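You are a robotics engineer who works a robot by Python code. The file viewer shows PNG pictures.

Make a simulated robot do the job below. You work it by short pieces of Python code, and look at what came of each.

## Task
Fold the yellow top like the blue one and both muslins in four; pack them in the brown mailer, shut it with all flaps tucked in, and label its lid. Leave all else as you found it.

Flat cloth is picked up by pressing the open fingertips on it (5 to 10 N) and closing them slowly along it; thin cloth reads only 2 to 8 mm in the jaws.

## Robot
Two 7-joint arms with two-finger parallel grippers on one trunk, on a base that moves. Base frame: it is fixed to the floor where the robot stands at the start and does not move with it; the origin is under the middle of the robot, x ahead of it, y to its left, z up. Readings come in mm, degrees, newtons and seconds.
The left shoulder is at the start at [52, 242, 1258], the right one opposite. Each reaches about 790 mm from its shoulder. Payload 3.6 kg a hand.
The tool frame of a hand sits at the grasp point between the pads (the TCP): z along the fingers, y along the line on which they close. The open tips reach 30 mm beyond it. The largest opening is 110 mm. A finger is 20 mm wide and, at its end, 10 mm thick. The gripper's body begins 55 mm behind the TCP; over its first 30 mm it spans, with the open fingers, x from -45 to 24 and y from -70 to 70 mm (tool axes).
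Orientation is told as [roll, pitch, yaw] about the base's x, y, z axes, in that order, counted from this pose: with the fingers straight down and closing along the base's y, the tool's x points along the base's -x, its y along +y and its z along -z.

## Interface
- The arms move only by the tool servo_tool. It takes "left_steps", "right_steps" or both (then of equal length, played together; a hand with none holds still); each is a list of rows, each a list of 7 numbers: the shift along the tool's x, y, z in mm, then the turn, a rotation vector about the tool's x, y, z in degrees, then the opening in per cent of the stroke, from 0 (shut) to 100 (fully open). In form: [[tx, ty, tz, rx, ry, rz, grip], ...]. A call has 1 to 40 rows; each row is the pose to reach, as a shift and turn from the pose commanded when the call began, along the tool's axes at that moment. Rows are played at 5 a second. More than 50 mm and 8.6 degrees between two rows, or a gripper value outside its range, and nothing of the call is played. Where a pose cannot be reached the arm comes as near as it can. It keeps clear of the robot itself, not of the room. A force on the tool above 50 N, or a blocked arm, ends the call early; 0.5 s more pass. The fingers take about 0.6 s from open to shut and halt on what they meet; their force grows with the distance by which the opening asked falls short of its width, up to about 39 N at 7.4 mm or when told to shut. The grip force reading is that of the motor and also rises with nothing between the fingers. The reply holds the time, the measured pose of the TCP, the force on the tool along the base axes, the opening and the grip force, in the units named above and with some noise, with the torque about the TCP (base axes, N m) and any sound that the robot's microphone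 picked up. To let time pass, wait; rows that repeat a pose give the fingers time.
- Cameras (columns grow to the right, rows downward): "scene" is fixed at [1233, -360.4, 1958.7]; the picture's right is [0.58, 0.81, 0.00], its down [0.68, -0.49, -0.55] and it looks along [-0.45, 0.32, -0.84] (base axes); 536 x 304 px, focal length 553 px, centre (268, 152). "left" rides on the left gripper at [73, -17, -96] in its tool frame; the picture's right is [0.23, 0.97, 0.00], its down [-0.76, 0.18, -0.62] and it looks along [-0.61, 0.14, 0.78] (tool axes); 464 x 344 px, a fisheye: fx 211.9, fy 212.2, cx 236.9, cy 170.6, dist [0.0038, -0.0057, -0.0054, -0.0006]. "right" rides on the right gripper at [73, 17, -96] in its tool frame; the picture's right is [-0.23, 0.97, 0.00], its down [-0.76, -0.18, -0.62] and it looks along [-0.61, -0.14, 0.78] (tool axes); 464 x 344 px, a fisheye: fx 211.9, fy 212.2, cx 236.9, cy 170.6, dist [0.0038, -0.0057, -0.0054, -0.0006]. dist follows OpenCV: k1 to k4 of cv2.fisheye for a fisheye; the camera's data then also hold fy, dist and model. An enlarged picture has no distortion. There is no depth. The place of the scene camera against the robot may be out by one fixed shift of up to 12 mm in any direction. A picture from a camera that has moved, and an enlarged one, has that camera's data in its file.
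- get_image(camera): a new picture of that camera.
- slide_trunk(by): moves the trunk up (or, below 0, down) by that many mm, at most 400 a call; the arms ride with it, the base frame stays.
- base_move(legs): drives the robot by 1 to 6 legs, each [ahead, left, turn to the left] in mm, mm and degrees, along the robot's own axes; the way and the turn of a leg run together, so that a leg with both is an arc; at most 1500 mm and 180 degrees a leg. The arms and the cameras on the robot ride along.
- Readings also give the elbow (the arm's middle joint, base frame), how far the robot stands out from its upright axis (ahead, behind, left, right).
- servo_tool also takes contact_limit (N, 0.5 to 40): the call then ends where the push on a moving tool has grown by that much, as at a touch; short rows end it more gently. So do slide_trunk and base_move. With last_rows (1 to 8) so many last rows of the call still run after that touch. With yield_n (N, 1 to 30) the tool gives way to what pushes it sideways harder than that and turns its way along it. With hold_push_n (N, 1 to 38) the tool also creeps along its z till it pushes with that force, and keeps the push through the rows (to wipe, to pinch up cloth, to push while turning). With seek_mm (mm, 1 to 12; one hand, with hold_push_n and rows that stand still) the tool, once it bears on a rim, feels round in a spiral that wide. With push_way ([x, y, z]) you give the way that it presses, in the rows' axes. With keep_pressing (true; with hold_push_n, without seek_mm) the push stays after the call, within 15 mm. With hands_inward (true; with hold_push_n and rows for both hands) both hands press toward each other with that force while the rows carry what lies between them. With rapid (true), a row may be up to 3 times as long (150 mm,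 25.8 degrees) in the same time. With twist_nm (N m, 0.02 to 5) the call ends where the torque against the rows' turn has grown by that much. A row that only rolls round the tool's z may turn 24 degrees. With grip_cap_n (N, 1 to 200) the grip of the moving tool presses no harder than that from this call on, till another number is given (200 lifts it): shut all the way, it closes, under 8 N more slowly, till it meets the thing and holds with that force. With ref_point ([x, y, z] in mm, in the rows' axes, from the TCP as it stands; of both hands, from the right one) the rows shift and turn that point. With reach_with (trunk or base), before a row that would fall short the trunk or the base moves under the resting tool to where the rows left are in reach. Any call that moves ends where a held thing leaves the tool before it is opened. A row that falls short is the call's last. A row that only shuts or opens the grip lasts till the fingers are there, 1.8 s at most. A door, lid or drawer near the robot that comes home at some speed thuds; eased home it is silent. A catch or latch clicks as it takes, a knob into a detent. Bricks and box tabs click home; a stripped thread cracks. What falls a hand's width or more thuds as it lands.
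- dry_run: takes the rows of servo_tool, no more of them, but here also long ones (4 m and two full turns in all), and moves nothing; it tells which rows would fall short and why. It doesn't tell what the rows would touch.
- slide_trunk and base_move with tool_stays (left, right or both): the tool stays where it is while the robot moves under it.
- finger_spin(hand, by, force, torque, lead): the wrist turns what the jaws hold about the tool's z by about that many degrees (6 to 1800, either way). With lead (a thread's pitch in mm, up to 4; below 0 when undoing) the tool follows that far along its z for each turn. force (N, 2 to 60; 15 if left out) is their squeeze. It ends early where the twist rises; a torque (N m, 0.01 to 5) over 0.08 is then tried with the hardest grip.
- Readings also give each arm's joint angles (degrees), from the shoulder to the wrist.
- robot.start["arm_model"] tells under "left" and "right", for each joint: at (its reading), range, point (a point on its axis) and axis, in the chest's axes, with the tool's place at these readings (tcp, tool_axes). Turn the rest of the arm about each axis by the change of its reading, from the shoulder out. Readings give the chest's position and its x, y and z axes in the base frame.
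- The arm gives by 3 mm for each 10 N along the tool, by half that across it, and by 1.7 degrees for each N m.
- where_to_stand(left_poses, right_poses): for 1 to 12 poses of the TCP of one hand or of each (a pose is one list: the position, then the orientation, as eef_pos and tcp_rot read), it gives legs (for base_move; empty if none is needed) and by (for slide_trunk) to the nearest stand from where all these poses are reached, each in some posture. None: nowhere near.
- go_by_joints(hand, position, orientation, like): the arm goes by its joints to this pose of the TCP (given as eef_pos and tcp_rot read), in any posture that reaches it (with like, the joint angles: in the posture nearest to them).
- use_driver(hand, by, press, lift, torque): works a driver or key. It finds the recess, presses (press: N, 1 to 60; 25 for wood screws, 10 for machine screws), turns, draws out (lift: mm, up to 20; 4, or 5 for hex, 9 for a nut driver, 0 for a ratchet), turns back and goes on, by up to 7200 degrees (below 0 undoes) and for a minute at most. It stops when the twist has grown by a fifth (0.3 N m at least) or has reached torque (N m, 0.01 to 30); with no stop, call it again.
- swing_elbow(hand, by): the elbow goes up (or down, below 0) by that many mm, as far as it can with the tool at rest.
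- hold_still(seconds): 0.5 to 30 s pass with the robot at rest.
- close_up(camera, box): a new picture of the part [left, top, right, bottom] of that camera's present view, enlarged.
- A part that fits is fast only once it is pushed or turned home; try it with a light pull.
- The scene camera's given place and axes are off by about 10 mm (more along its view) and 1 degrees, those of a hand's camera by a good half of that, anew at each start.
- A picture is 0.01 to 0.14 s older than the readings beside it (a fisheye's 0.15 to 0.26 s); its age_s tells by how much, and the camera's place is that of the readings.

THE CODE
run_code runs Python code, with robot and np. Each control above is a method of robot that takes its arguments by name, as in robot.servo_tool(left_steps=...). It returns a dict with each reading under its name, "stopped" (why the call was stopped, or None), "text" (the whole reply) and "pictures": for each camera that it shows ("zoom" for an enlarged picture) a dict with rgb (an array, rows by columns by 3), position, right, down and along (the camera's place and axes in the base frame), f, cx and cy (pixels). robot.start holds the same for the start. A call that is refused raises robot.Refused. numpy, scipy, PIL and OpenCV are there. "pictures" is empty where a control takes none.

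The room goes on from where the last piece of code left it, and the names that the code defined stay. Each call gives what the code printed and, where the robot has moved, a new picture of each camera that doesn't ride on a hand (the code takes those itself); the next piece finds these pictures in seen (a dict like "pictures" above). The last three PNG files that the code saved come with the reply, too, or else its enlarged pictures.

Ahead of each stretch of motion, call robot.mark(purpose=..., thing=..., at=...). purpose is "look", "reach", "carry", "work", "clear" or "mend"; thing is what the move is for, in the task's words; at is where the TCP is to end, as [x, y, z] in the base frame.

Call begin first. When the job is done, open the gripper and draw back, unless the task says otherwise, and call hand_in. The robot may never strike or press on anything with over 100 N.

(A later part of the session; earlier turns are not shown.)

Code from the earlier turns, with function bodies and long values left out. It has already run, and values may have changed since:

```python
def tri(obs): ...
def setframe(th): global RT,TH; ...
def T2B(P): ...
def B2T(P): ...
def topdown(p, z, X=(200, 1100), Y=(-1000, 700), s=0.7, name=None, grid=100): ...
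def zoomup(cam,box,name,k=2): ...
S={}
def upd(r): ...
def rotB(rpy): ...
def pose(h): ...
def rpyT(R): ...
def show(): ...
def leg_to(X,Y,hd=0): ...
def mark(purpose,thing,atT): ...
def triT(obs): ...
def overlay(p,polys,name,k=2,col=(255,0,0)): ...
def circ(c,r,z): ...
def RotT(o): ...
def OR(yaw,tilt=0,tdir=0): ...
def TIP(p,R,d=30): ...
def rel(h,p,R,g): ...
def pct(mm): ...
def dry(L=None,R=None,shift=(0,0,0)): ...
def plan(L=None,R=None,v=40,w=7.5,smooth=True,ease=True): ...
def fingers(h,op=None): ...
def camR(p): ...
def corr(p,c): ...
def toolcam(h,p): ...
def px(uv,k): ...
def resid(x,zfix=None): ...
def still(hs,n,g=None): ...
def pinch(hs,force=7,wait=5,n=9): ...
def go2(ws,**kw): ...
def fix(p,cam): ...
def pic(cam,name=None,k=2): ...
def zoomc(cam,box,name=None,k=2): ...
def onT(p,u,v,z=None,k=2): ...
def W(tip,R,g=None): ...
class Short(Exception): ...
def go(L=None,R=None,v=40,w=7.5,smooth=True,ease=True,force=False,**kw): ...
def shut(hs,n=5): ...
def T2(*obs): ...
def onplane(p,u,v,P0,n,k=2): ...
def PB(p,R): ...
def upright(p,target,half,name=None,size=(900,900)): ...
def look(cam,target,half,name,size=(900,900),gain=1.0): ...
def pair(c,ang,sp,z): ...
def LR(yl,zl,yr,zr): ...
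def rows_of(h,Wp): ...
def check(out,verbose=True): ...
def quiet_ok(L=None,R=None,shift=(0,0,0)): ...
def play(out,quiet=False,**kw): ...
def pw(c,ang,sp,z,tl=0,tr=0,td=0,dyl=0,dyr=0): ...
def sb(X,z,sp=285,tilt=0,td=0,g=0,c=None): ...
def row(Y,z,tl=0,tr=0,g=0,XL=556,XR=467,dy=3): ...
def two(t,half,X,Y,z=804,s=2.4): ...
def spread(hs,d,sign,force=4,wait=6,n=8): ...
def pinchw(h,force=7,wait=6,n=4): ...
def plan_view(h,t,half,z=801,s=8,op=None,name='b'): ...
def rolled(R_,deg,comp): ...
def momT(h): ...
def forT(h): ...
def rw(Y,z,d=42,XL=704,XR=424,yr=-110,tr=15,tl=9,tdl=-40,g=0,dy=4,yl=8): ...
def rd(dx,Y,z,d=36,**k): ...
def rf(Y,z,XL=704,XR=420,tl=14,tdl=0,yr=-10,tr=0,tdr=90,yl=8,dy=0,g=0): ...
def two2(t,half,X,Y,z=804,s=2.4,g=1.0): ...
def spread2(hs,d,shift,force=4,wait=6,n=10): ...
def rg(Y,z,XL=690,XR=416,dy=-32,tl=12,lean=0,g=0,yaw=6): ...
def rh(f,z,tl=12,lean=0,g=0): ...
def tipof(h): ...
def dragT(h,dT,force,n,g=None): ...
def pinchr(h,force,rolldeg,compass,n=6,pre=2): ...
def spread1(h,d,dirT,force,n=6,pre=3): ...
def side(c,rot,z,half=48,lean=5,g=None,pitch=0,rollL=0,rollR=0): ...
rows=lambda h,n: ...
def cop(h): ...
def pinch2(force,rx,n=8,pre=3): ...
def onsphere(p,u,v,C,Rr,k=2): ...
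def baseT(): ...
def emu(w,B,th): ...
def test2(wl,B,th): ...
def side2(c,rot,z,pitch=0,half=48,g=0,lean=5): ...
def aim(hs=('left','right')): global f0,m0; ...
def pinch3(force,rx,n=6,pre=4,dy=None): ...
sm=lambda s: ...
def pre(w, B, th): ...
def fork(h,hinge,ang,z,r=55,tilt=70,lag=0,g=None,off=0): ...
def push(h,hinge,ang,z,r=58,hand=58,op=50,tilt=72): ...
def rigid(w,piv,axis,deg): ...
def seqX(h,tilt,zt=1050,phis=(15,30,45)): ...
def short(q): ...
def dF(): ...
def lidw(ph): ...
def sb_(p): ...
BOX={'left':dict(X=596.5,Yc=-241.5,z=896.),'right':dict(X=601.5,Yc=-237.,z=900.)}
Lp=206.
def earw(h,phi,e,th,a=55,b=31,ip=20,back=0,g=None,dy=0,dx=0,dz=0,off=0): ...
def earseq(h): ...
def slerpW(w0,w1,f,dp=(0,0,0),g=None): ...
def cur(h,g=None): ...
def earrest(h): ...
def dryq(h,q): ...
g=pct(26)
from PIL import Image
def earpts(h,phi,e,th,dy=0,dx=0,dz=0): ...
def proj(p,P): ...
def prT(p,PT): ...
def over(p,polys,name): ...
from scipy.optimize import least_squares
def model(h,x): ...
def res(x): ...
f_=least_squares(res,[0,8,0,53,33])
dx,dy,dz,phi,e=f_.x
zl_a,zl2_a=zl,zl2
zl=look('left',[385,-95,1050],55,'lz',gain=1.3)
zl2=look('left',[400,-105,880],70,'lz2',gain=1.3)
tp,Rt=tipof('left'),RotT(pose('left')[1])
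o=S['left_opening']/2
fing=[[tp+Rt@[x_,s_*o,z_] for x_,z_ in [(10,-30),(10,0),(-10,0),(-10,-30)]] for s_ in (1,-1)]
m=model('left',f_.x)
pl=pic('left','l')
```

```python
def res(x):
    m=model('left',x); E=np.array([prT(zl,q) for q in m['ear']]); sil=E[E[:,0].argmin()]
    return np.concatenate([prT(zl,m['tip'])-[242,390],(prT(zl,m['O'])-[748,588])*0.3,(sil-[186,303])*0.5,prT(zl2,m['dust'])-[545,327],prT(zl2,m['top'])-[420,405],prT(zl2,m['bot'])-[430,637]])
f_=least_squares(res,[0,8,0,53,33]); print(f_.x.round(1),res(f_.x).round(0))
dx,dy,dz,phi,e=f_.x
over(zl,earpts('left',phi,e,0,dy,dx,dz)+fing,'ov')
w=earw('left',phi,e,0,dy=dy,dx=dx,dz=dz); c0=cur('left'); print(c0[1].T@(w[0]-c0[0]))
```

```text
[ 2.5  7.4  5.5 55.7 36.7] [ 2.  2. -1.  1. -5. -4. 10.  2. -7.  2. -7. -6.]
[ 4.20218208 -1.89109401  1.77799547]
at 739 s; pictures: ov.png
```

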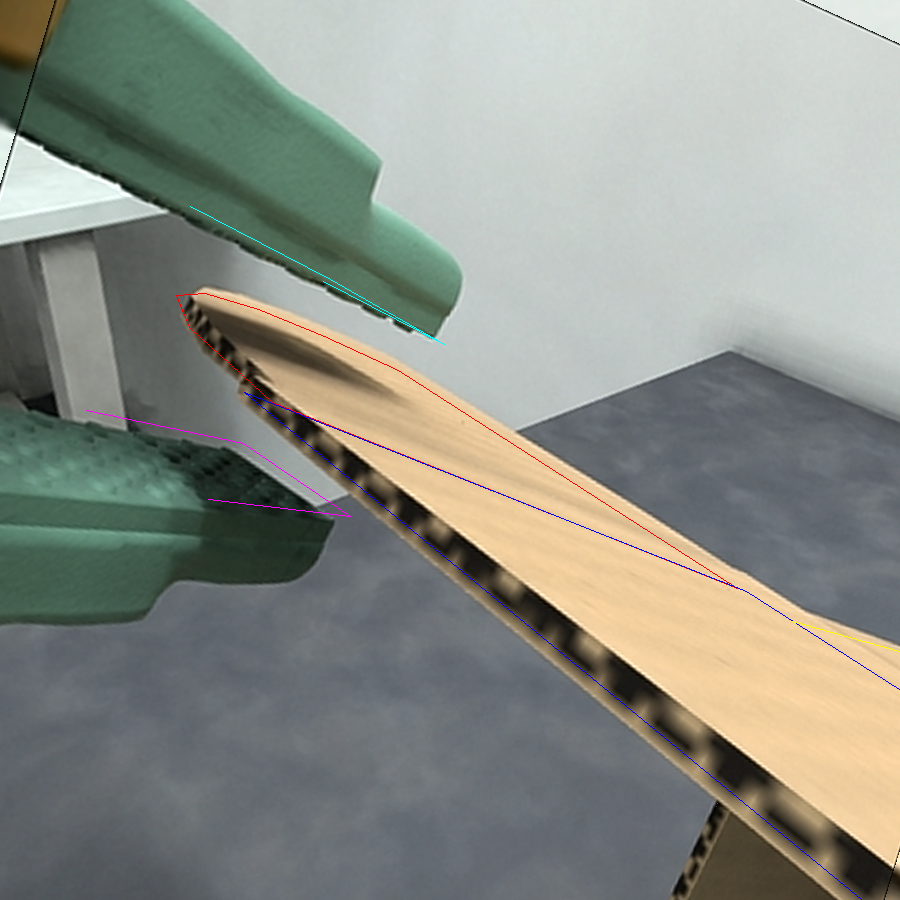

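```python
EL=dict(dx=2.5,dy=7.4,dz=5.5); phL,eL=55.7,36.7
mark('work','brown mailer left ear',[345,-110,1045])
aim()
g8=pct(8)
L_=[earw('left',phL,eL,t,b=33,g=(pct(14) if t==0 else g8),**EL) for t in (0,15,35,55,75,92)]
r=go(L=L_,v=9,w=6); dF()
zl=look('left',[390,-112,990],80,'lz',gain=1.3); pl=pic('left','l')
ps=zoomc('scene',[230,0,380,130],'s0')
```

```text
!! ['stops so far: 1']
left [ 348.5 -110.7 1048.5] [   1.5   33.2 -177.9] F [-0.5  1.5  1. ] open 8.1 gf 0.8
right [ 417.4 -342.2  932.6] [-161.4   73.2   14.4] F [-1.6 -0.3  1.3] open 2.5 gf 20.9
base [-120. -237.] -0.1 chest [ -89. -239. 1263.] stop None t 742.7
left dF [-1.3  1.5  0.2] dM [ 0.12 -0.07 -0.01]
right dF [ 1.2 -1.7 -0.3] dM [0.16 0.05 0.02]
at 743 s; pictures: scene, lz.png, l.png, s0.png
```

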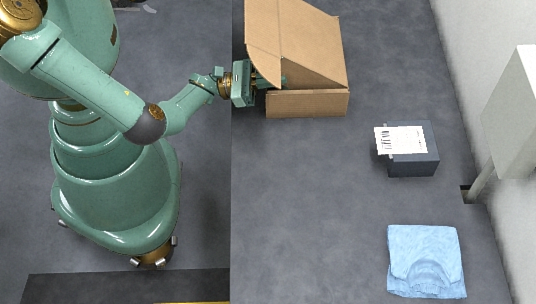

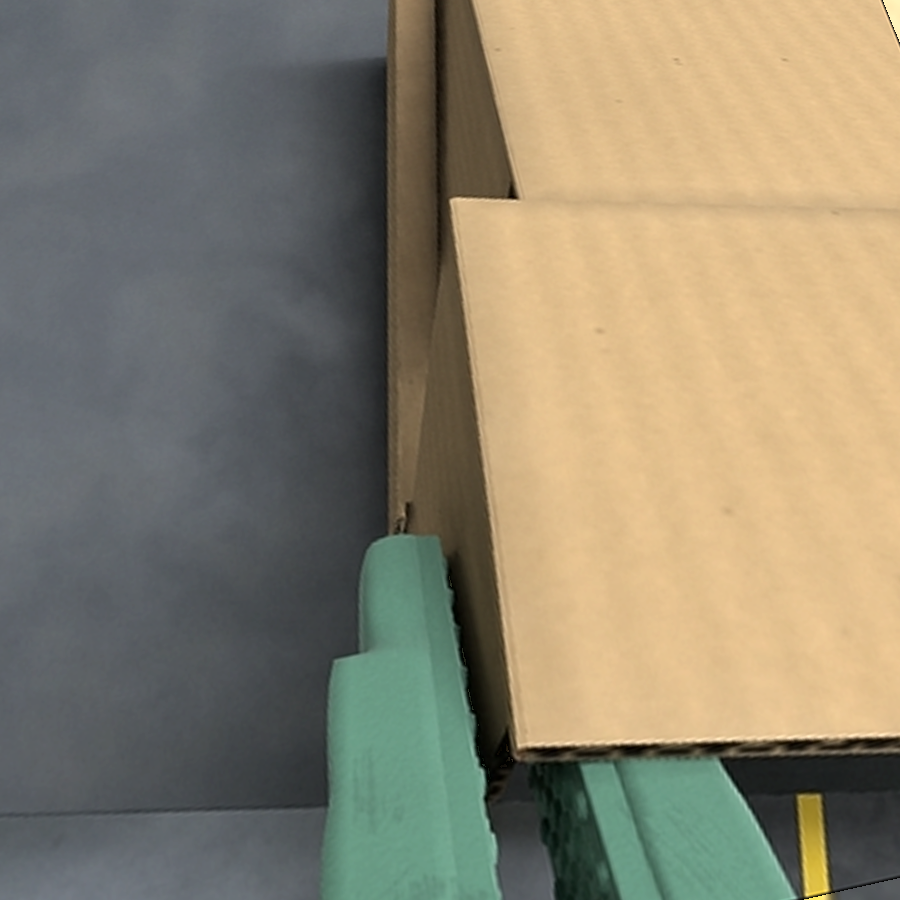

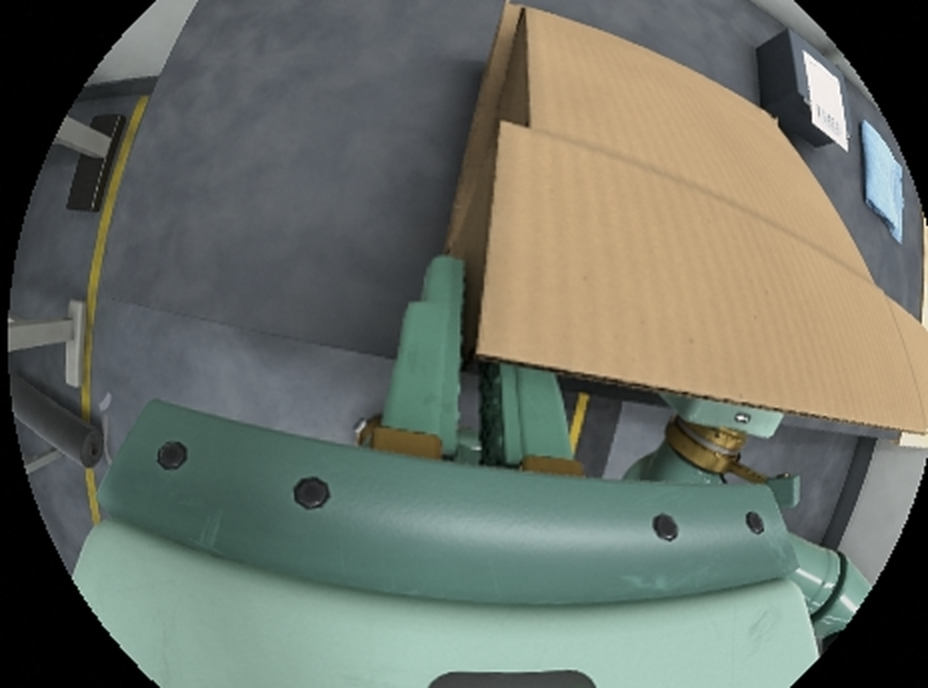

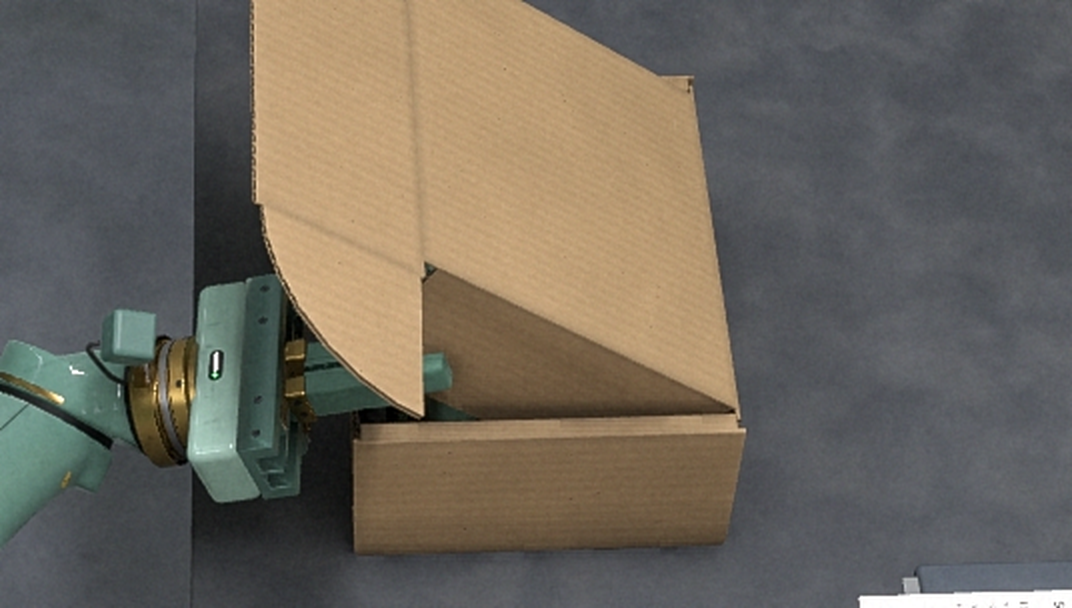

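```python
w=earw('left',phL,eL,90.5,b=33,g=0,**EL)
r=go(L=[w],v=5); 
r=robot.servo_tool(left_steps=[[0,0,0,0,0,0,0]]*2); upd(r); dF()
mark('reach','brown mailer right ear',[320,-362,1098])
c0=cur('right'); g=pct(26); zt=c0[1][:,2]
c1=(c0[0]+[-62,-10,0],c0[1],g); pg=earw('right',55,35,0,back=58,g=g)
R_=[(c0[0]+[0,-3,0],c0[1],pct(12)),(c0[0]+[0,-8,0],c0[1],g),c1,slerpW(c1,pg,0.5,(-18,-10,0),g),pg,earw('right',55,35,0,back=45,g=g)]
r=go(R=R_,v=[4,4,22,26,24,6],w=8); dF()
r=robot.hold_still(seconds=0.5); upd(r)
zr=look('right',[385,-380,1055],70,'rz',gain=1.3); zr2=look('right',[400,-365,880],70,'rz2',gain=1.3)
over(zr,earpts('right',55,35,0),'ov'); ps=zoomc('scene',[230,0,380,130],'s0'); m=model('right',[0,0,0,55,35]); over(zr2,[[m['top'],m['bot']],[m['top'],m['top']+[100,0,0]],[m['dust'],m['dust']+[0,3,0]]],'ov2')
```

```text
!! ['stops so far: 1']
left [ 349.3 -109.1 1048.4] [   0.7   33.2 -179.3] F [0.2 2.  0.4] open 2.2 gf 20.1
right [ 417.7 -342.2  932.8] [-161.3   73.2   14.4] F [-1.4 -0.8  2.2] open 2.5 gf 20.4
base [-120. -237.] -0.1 chest [ -89. -239. 1263.] stop None t 743.5
left dF [-0.5  2.4 -0.6] dM [0.17 0.   0.09]
right dF [ 1.3 -2.4  0.5] dM [ 0.24  0.03 -0.04]
!! ['stops so far: 1']
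left [ 348.3 -109.8 1049.2] [   0.7   33.5 -179.4] F [0.6 0.2 1.2] open 2.5 gf 20.5
right [ 329.5 -365.4 1090.1] [  56.7  -11.5 -106.7] F [-1.1  0.6  0.2] open 25.5 gf 0.0
base [-120. -237.] -0.1 chest [ -89. -239. 1263.] stop None t 749.1
left dF [-0.2  0.2  0.4] dM [ 0.16 -0.15  0.02]
right dF [ 1.7 -0.9 -1.4] dM [-0.03 -0.15  0.12]
at 750 s; pictures: scene, ov.png, s0.png, ov2.png
```

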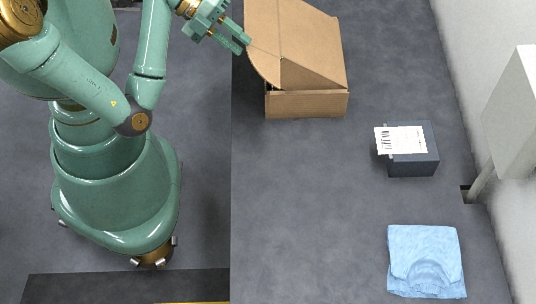

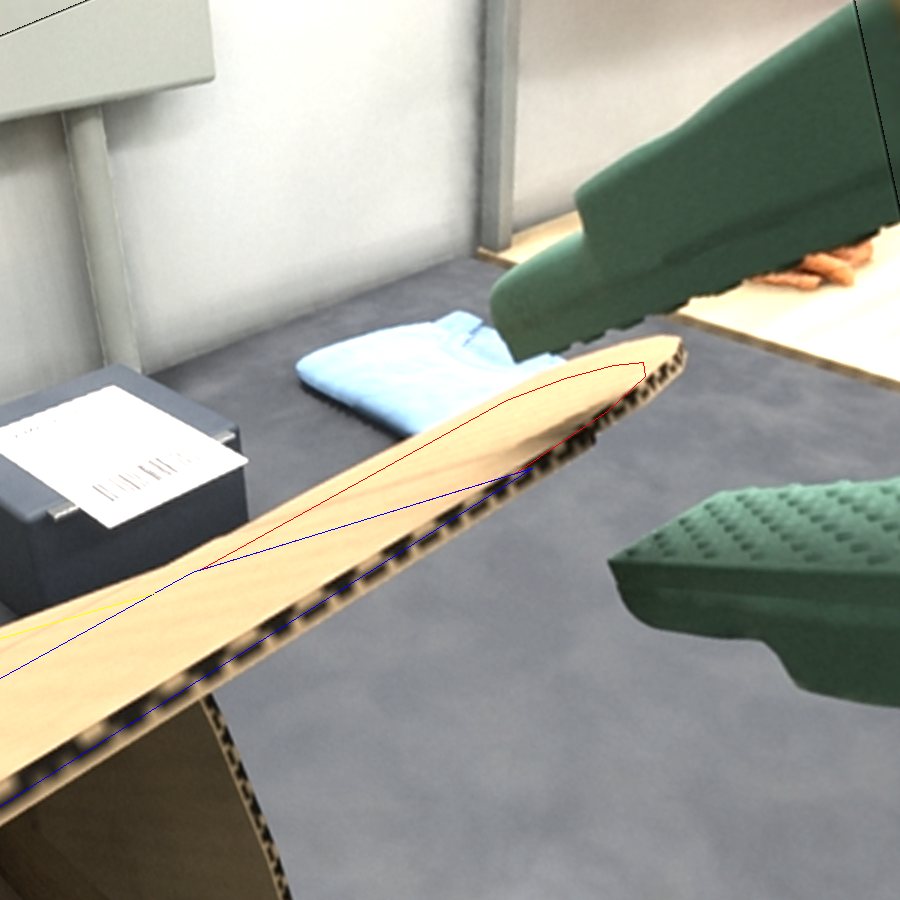

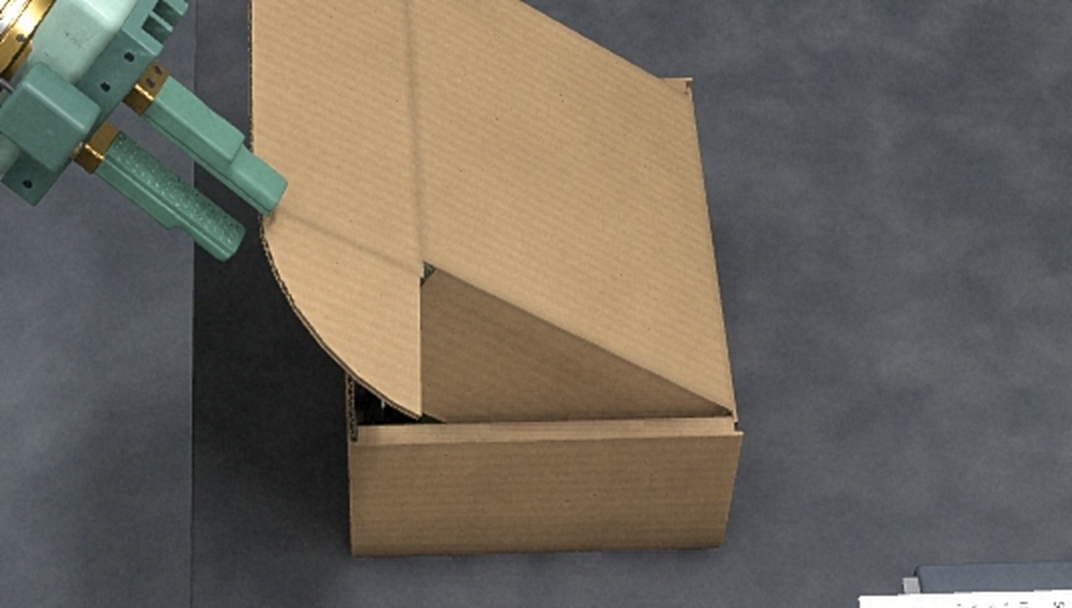

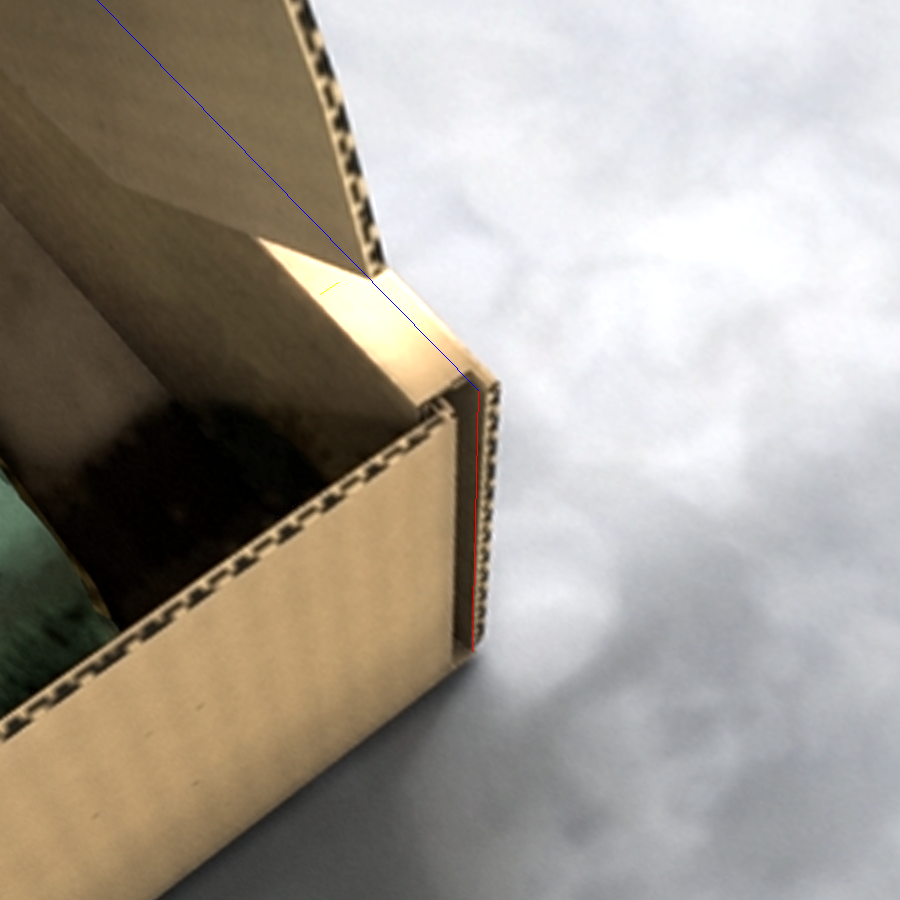

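```python
def res(x):
    m=model('right',x); E=np.array([prT(zr,q) for q in m['ear']]); sil=E[E[:,0].argmax()]
    return np.concatenate([prT(zr,m['tip'])-[595,434],(prT(zr,m['O'])-[218,547])*0.3,(sil-[685,348])*0.5,prT(zr2,m['dust'])-[378,274],prT(zr2,m['top'])-[500,383],prT(zr2,m['bot'])-[482,645]])
f2=least_squares(res,[0,0,0,55,35]); print(f2.x.round(1),res(f2.x).round(0))
dx,dy,dz,phi,e=f2.x
tp,Rt=tipof('right'),RotT(pose('right')[1]); o=S['right_opening']/2
fing=[[tp+Rt@[x_,s_*o,z_] for x_,z_ in [(10,-30),(10,0),(-10,0),(-10,-30)]] for s_ in (1,-1)]
over(zr,earpts('right',phi,e,0,dy,dx,dz)+fing,'ov')
w=earw('right',phi,e,0,dy=dy,dx=dx,dz=dz,b=33); c0=cur('right'); print(c0[1].T@(w[0]-c0[0]))
```

```text
[-5.5 -0.5 10.2 55.8 34.5] [ -4.   2.  -1.   1.   4.  -1. -12.   2.   8.  -6.  12.   4.]
[-6.4746373   1.90910905 36.96047616]
at 750 s; pictures: ov.png
```

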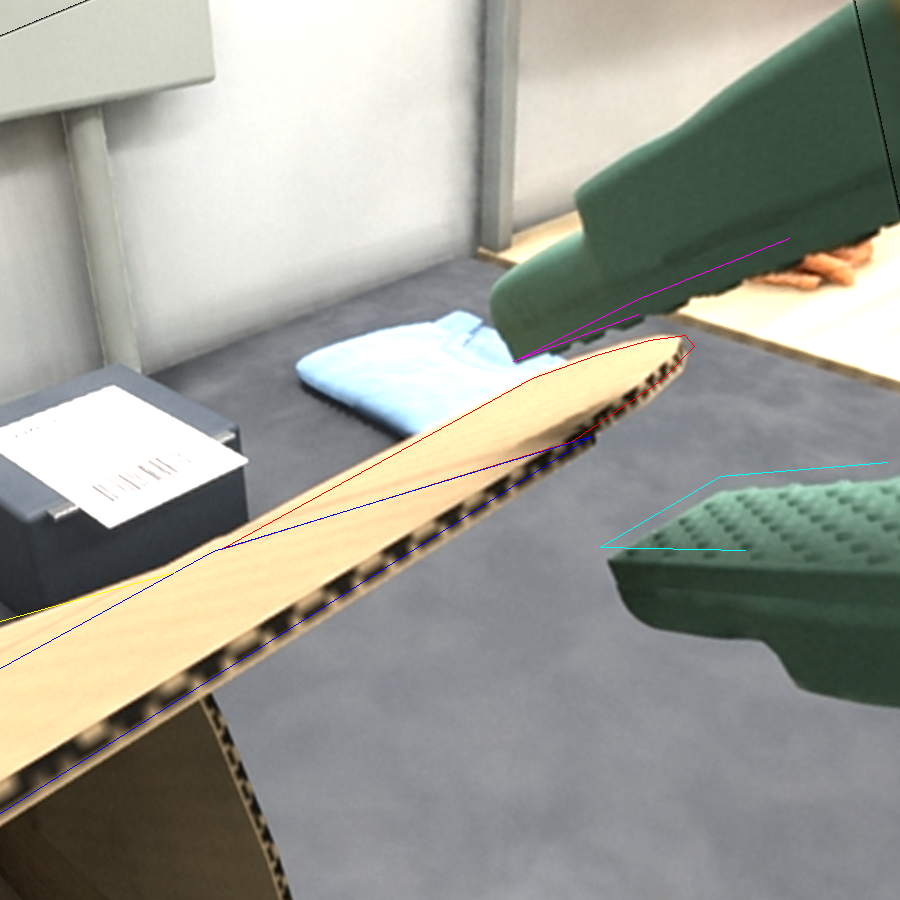

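```python
ER=dict(dx=dx,dy=dy,dz=dz); phR,eR=phi,e
mark('work','brown mailer right ear',[348,-361,1050])
aim()
R_=[earw('right',phR,eR,0,b=33,back=20,g=g,**ER),earw('right',phR,eR,0,b=33,g=pct(16),**ER)]+[earw('right',phR,eR,t,b=33,g=g8,**ER) for t in (15,35,55,75,91)]
r=go(R=R_,v=9,w=6); dF()
zr=look('right',[390,-362,990],80,'rz',gain=1.3); zl=look('left',[390,-112,990],80,'lz',gain=1.3)
ps=zoomc('scene',[230,0,380,130],'s0')
```

```text
!! ['stops so far: 1']
left [ 348.4 -109.4 1048.6] [   1.    33.4 -179.4] F [0.  2.7 0.3] open 2.5 gf 20.7
right [ 344.4 -361.5 1054.5] [ -0.5  35.8 179.1] F [-1.  -2.4  2.3] open 9.5 gf 1.3
base [-120. -237.] -0.1 chest [ -89. -238. 1263.] stop None t 754.2
left dF [-0.5  2.9 -0.6] dM [-0.13  0.09 -0.1 ]
right dF [ 0.1 -3.2  2.3] dM [-0.05  0.04 -0.1 ]
at 754 s; pictures: scene, rz.png, lz.png, s0.png
```

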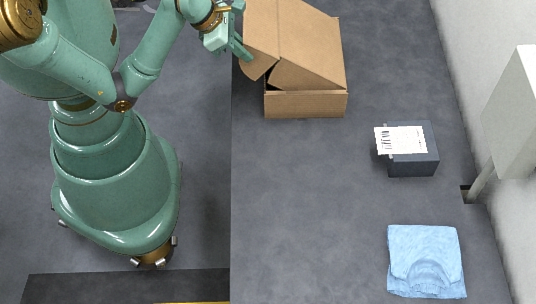

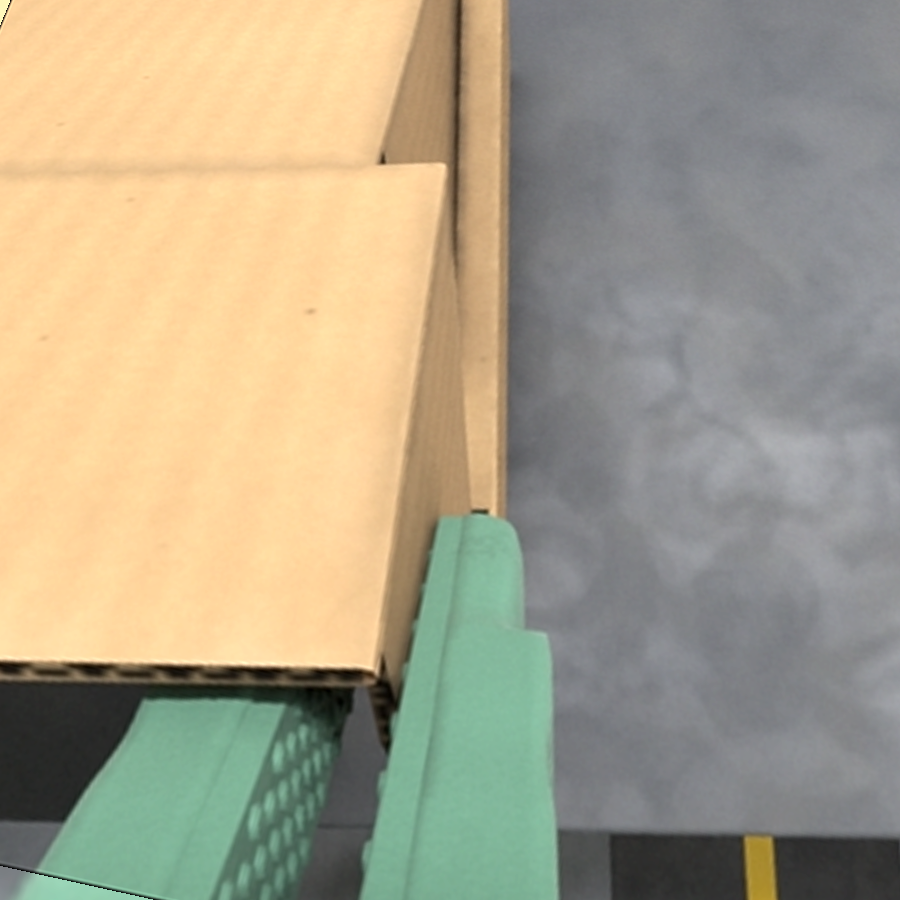

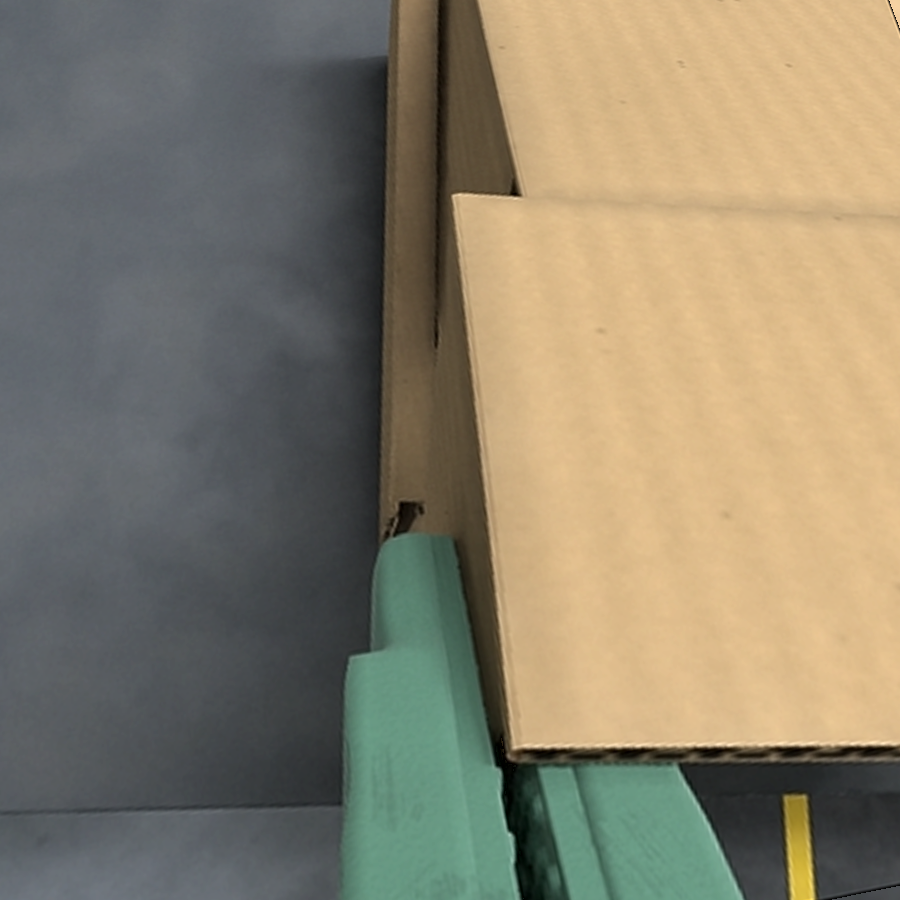

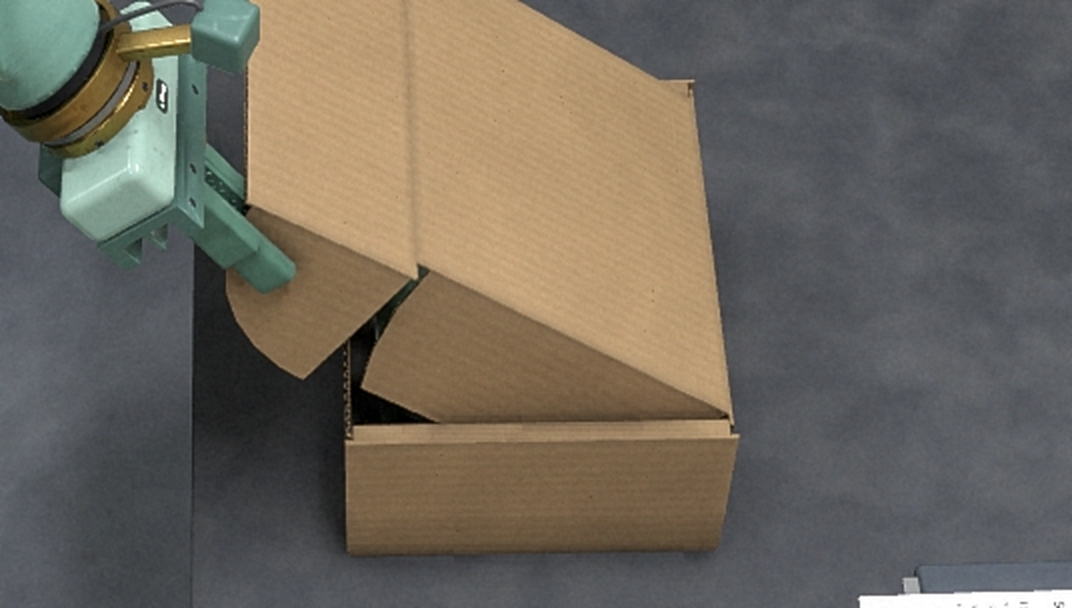

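```python
r=go(R=[earw('right',phR,eR,90,b=33,g=0,**ER)],v=5)
r=robot.servo_tool(right_steps=[[0,0,0,0,0,0,0]]*2); upd(r); dF()
TH_={'left':90.5,'right':90.}
def both(ph,e,thL=None,thR=None,dyL=0,dyR=0,dX=0,dZ=0):
    a=dict(EL); b=dict(ER); a['dy']+=dyL; b['dy']+=dyR
    for d_ in (a,b): d_['dx']+=dX; d_['dz']+=dZ
    return (earw('left',ph+phL-55.75,e+eL-35.6,thL or TH_['left'],b=33,g=0,**a),earw('right',ph+phR-55.75,e+eR-35.6,thR or TH_['right'],b=33,g=0,**b))
mark('work','brown mailer lid',[315,-110,895])
aim()
r=go2([both(64,30),both(72,24),both(80,18)],v=11,w=4); dF()
zr=look('right',[385,-362,900],70,'rz',gain=1.2); zl=look('left',[385,-112,900],70,'lz',gain=1.2)
ps=zoomc('scene',[230,0,380,130],'s0')
```

```text
!! ['stops so far: 1']
left [ 348.7 -108.2 1048.6] [   1.1   33.5 -179.3] F [-0.4  6.8  0.2] open 2.5 gf 20.7
right [ 344.  -363.2 1054.6] [ -0.7  35.5 179.1] F [ 0.6 -7.3  1.9] open 2.2 gf 39.4
base [-120. -237.] -0.1 chest [ -89. -239. 1263.] stop None t 754.9
left dF [-0.9  6.5 -0.3] dM [-0.17  0.55 -0.08]
right dF [ 1.6 -6.9  1.2] dM [ 0.02 -0.42 -0.18]
!! ['stops so far: 1']
left [ 309.8 -109.3  944.9] [   0.9   51.2 -179.2] F [-1.   9.8  3.5] open 2.5 gf 20.8
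right [ 306.7 -363.3  948.8] [   0.3   53.1 -179.7] F [ 1.3 -7.7  0.3] open 2.5 gf 21.2
base [-120. -237.] -0.1 chest [ -89. -239. 1263.] stop None t 758.3
left dF [-0.6  3.6  2.9] dM [-0.14 -0.22 -0.15]
right dF [ 0.8 -1.6 -0.9] dM [-0.01  0.   -0.27]
at 759 s; pictures: scene, rz.png, lz.png, s0.png
```

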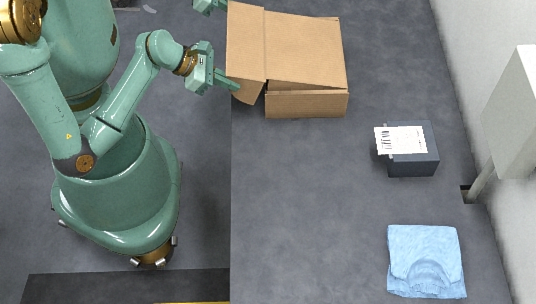

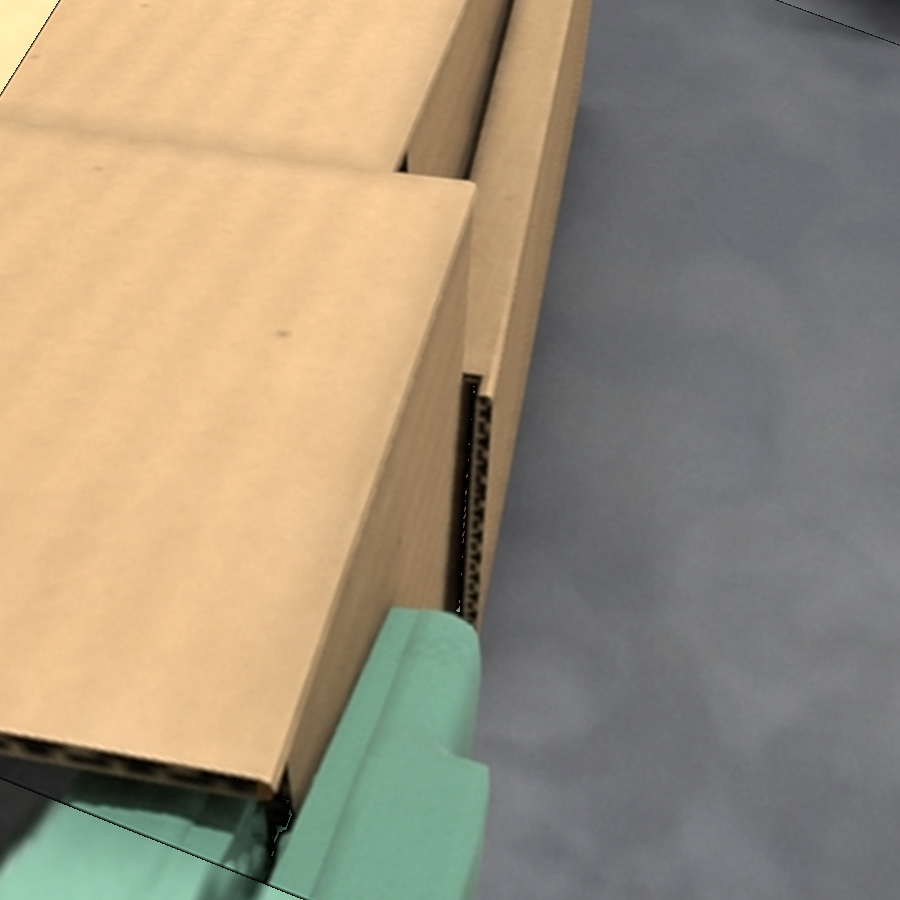

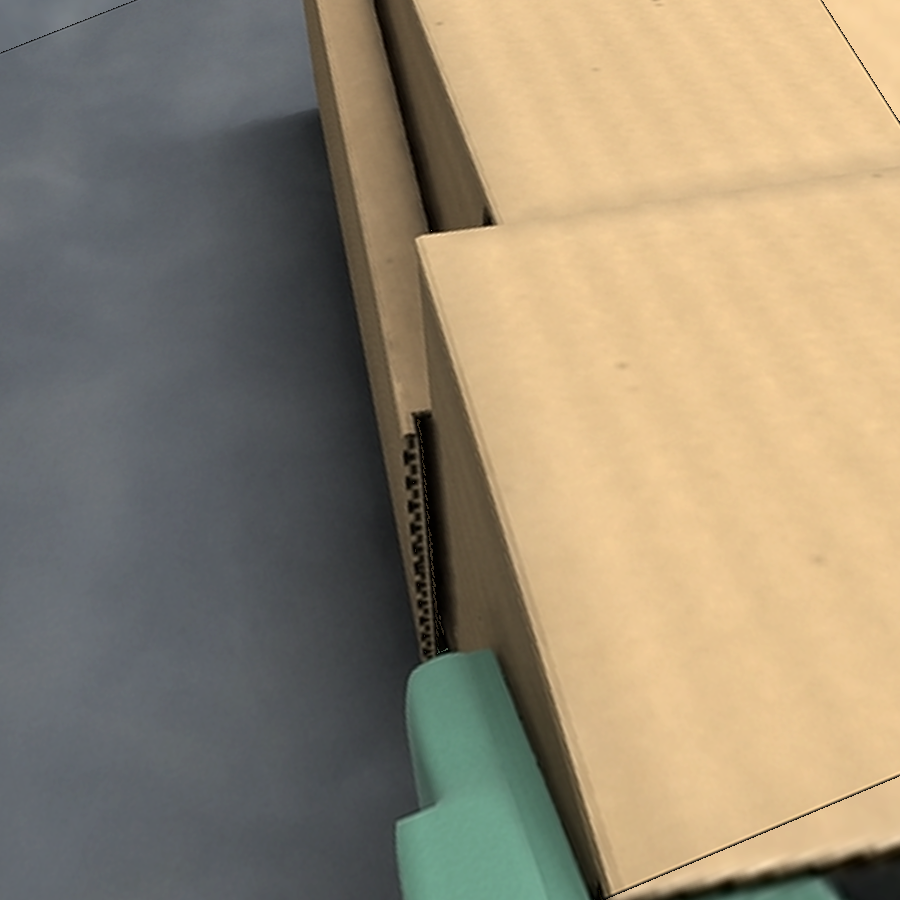

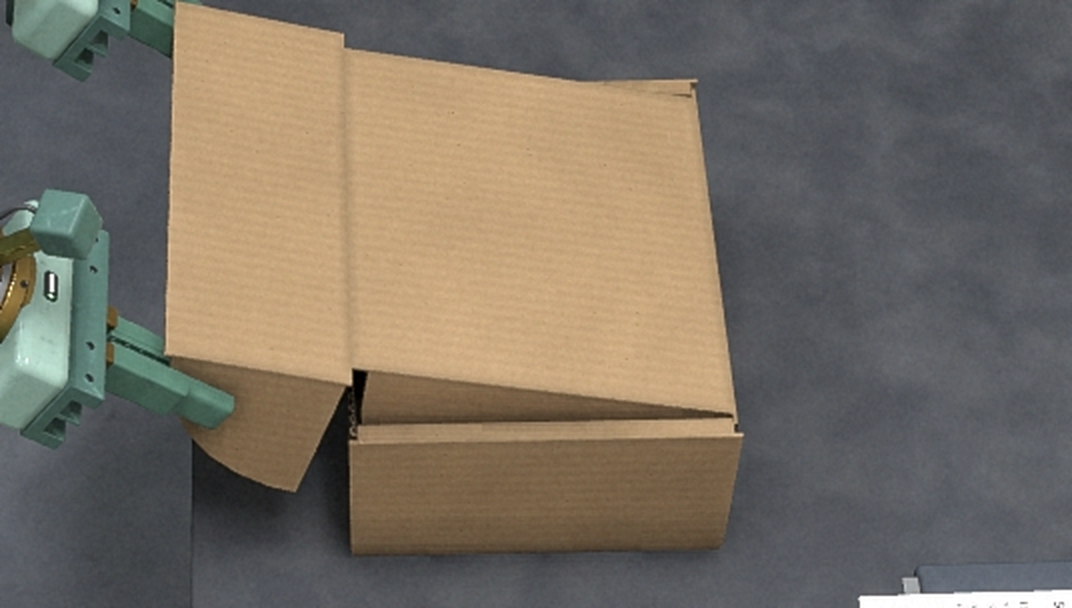

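```python
DY=dict(dyL=2.0,dyR=-2.0)
r=go2([both(85,14,**DY)],v=8,w=3); dF(); print(forT('left'),forT('right'))
r=go2([both(91,10,**DY)],v=3,w=2,contact_limit=4); print(forT('left'),forT('right'))
def state():
    out=[]
    for h,E,p0_,e0_ in (('left',EL,phL,eL),('right',ER,phR,eR)):
        c=cur(h); Rm=c[1]; zt=Rm[:,2]; e_=np.degrees(np.arctan2(-zt[2],zt[0]))-20
        tip=c[0]+30*zt; er=np.radians(e_); F=tip-55*np.array([-np.cos(er),0,np.sin(er)])-33*np.array([-np.sin(er),0,-np.cos(er)])
        out.append((h,'e',round(e_,1),'F',F.round(1).tolist(),'phi',round(np.degrees(np.arccos((F[2]-BOX[h]['z']-E['dz'])/Lp)),1)))
    print(out)
state()
zr=look('right',[385,-362,880],60,'rz',gain=1.2); zl=look('left',[385,-112,880],60,'lz',gain=1.2)
ps=zoomc('scene',[235,60,315,130],'s0')
```

```text
!! ['stops so far: 1']
left [ 307.5 -109.1  919.7] [   0.4   55.  -179.7] F [-1.3  7.5  4.1] open 2.5 gf 21.1
right [ 304.8 -363.2  923.2] [ -0.3  56.9 179.7] F [ 0.4 -5.9  0.3] open 2.5 gf 20.6
base [-120. -237.] -0.1 chest [ -89. -239. 1263.] stop None t 760.0
left dF [-0.9  1.2  3.5] dM [-0.1  -0.59 -0.14]
right dF [-0.1  0.2 -0.9] dM [ 0.01  0.44 -0.28]
[-1.28841456  7.45385725  4.1       ] [ 0.36477109 -5.90567033  0.3       ]
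!! ['stops so far: 1']
left [ 307.  -108.9  892.2] [   0.9   59.  -179.1] F [-1.8  6.   4.8] open 2.5 gf 21.0
right [ 304.3 -362.9  897. ] [   0.4   61.1 -179.7] F [ 2.4 -3.8  0.8] open 2.5 gf 20.9
base [-120. -237.] -0.1 chest [ -89. -238. 1263.] stop None t 762.6
[-1.77998603  6.03669195  4.8       ] [ 2.35056055 -3.84250766  0.8       ]
[('left', 'e', np.float64(11.0), 'F', [393.0, -109.0, 898.7], 'phi', np.float64(90.8)), ('right', 'e', np.float64(8.9), 'F', [390.0, -363.0, 906.6], 'phi', np.float64(91.0))]
at 763 s; pictures: scene, rz.png, lz.png, s0.png
```

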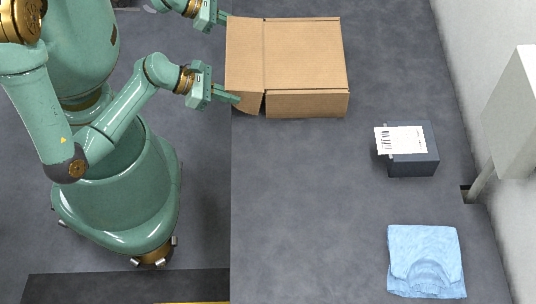

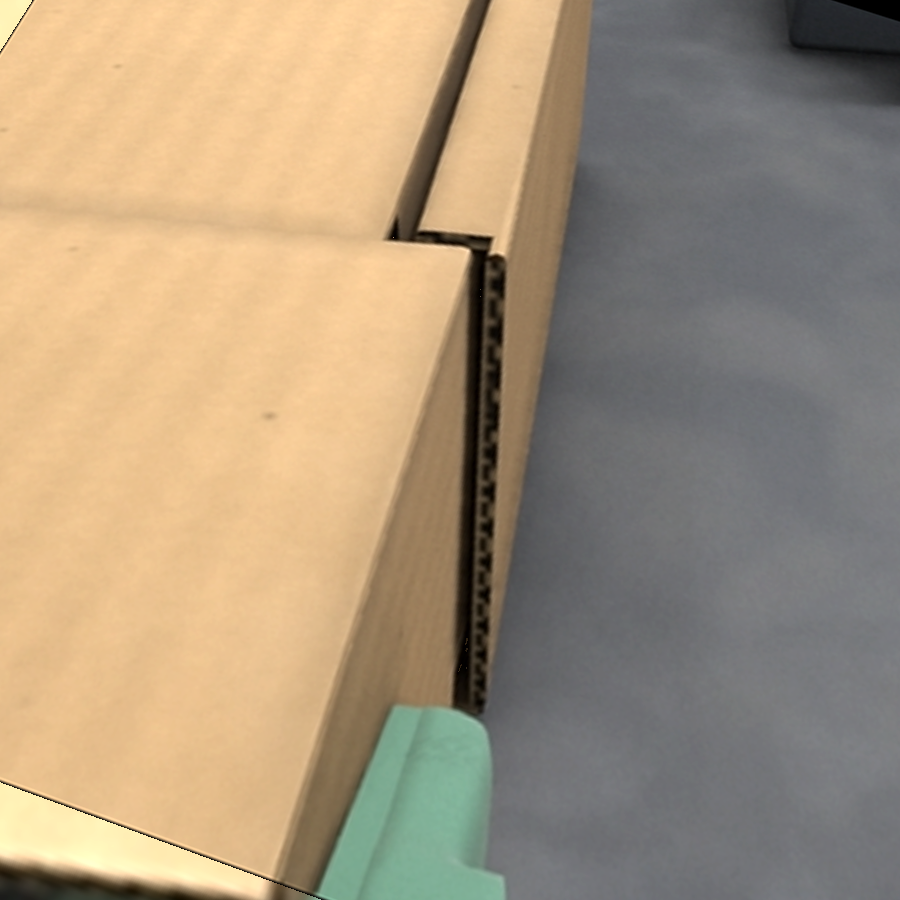

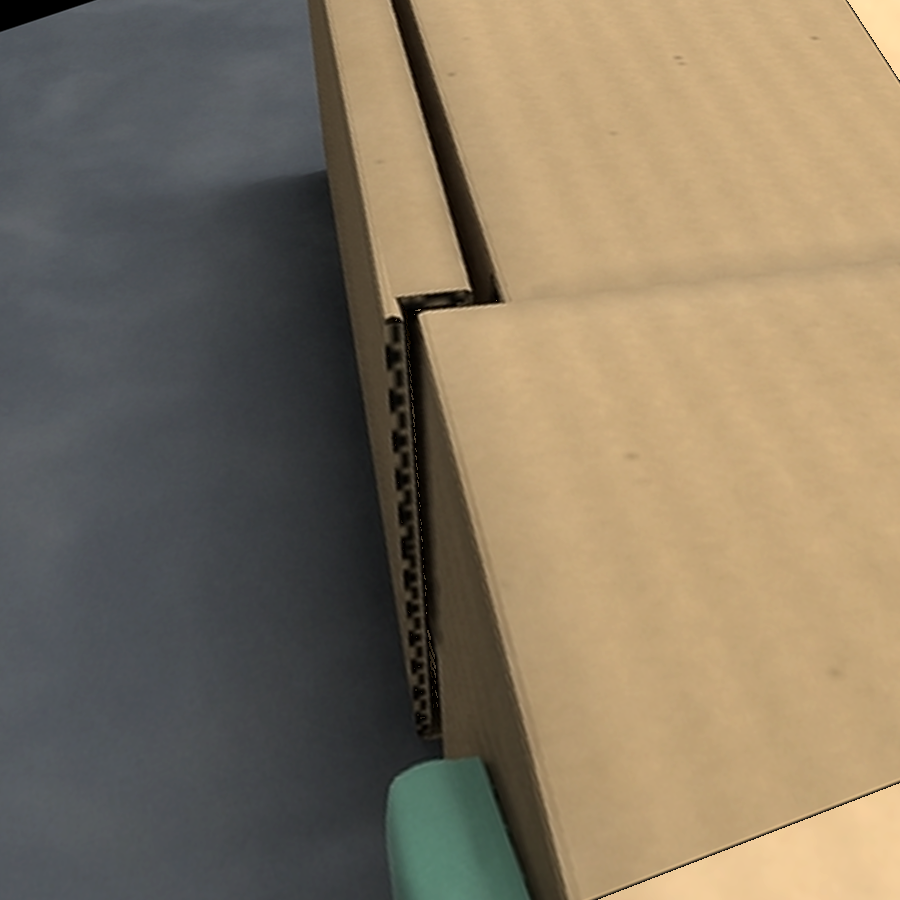

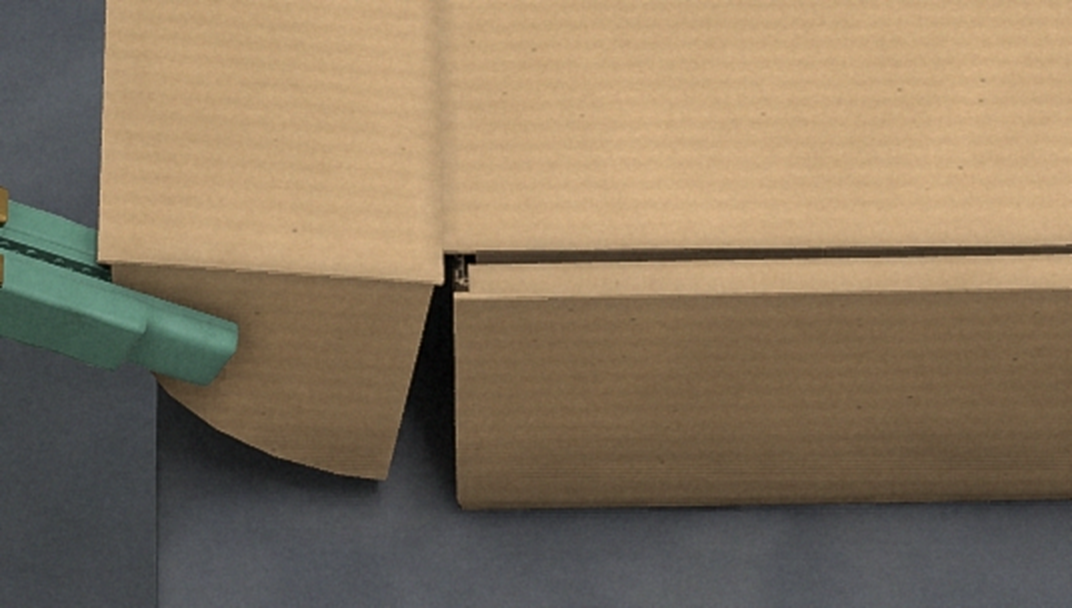

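```python
DY=dict(dyL=2.6,dyR=-2.6)
r=go2([both(91.5,4,**DY),both(91.8,-1,**DY)],v=3,w=2,contact_limit=4); print(forT('left'),forT('right')); state()
zr=look('right',[390,-362,870],55,'rz',gain=1.4); zl=look('left',[390,-110,870],55,'lz',gain=1.4)
ps=zoomc('scene',[235,60,315,130],'s0')
```

```text
!! ['stops so far: 1', "stopped in row 7 (left hand): the force on the tool changed by as much as was asked; the commanded pose now lies on the row's line, as far along as the tool got"]
left [ 308.  -108.8  877.8] [   1.7   66.8 -178.6] F [-0.3  0.9  2.2] open 2.5 gf 20.0
right [ 306.  -363.   882.5] [ -0.2  69.  179.8] F [ 0.1 -0.4  0.3] open 2.5 gf 20.4
base [-120. -237.] -0.1 chest [ -89. -239. 1263.] stop stopped in row 7 (left hand): the force on the tool changed by as much as was asked; the commanded pose now lies on the row's line, as far along as the tool got t 764.8
[-0.25456234  0.91389169  2.2       ] [ 0.1407734  -0.38753432  0.3       ]
[('left', 'e', np.float64(3.2), 'F', [392.3, -109.0, 895.9], 'phi', np.float64(91.6)), ('right', 'e', np.float64(1.0), 'F', [389.5, -362.9, 903.8], 'phi', np.float64(91.8))]
at 765 s; pictures: scene, rz.png, lz.png, s0.png
```

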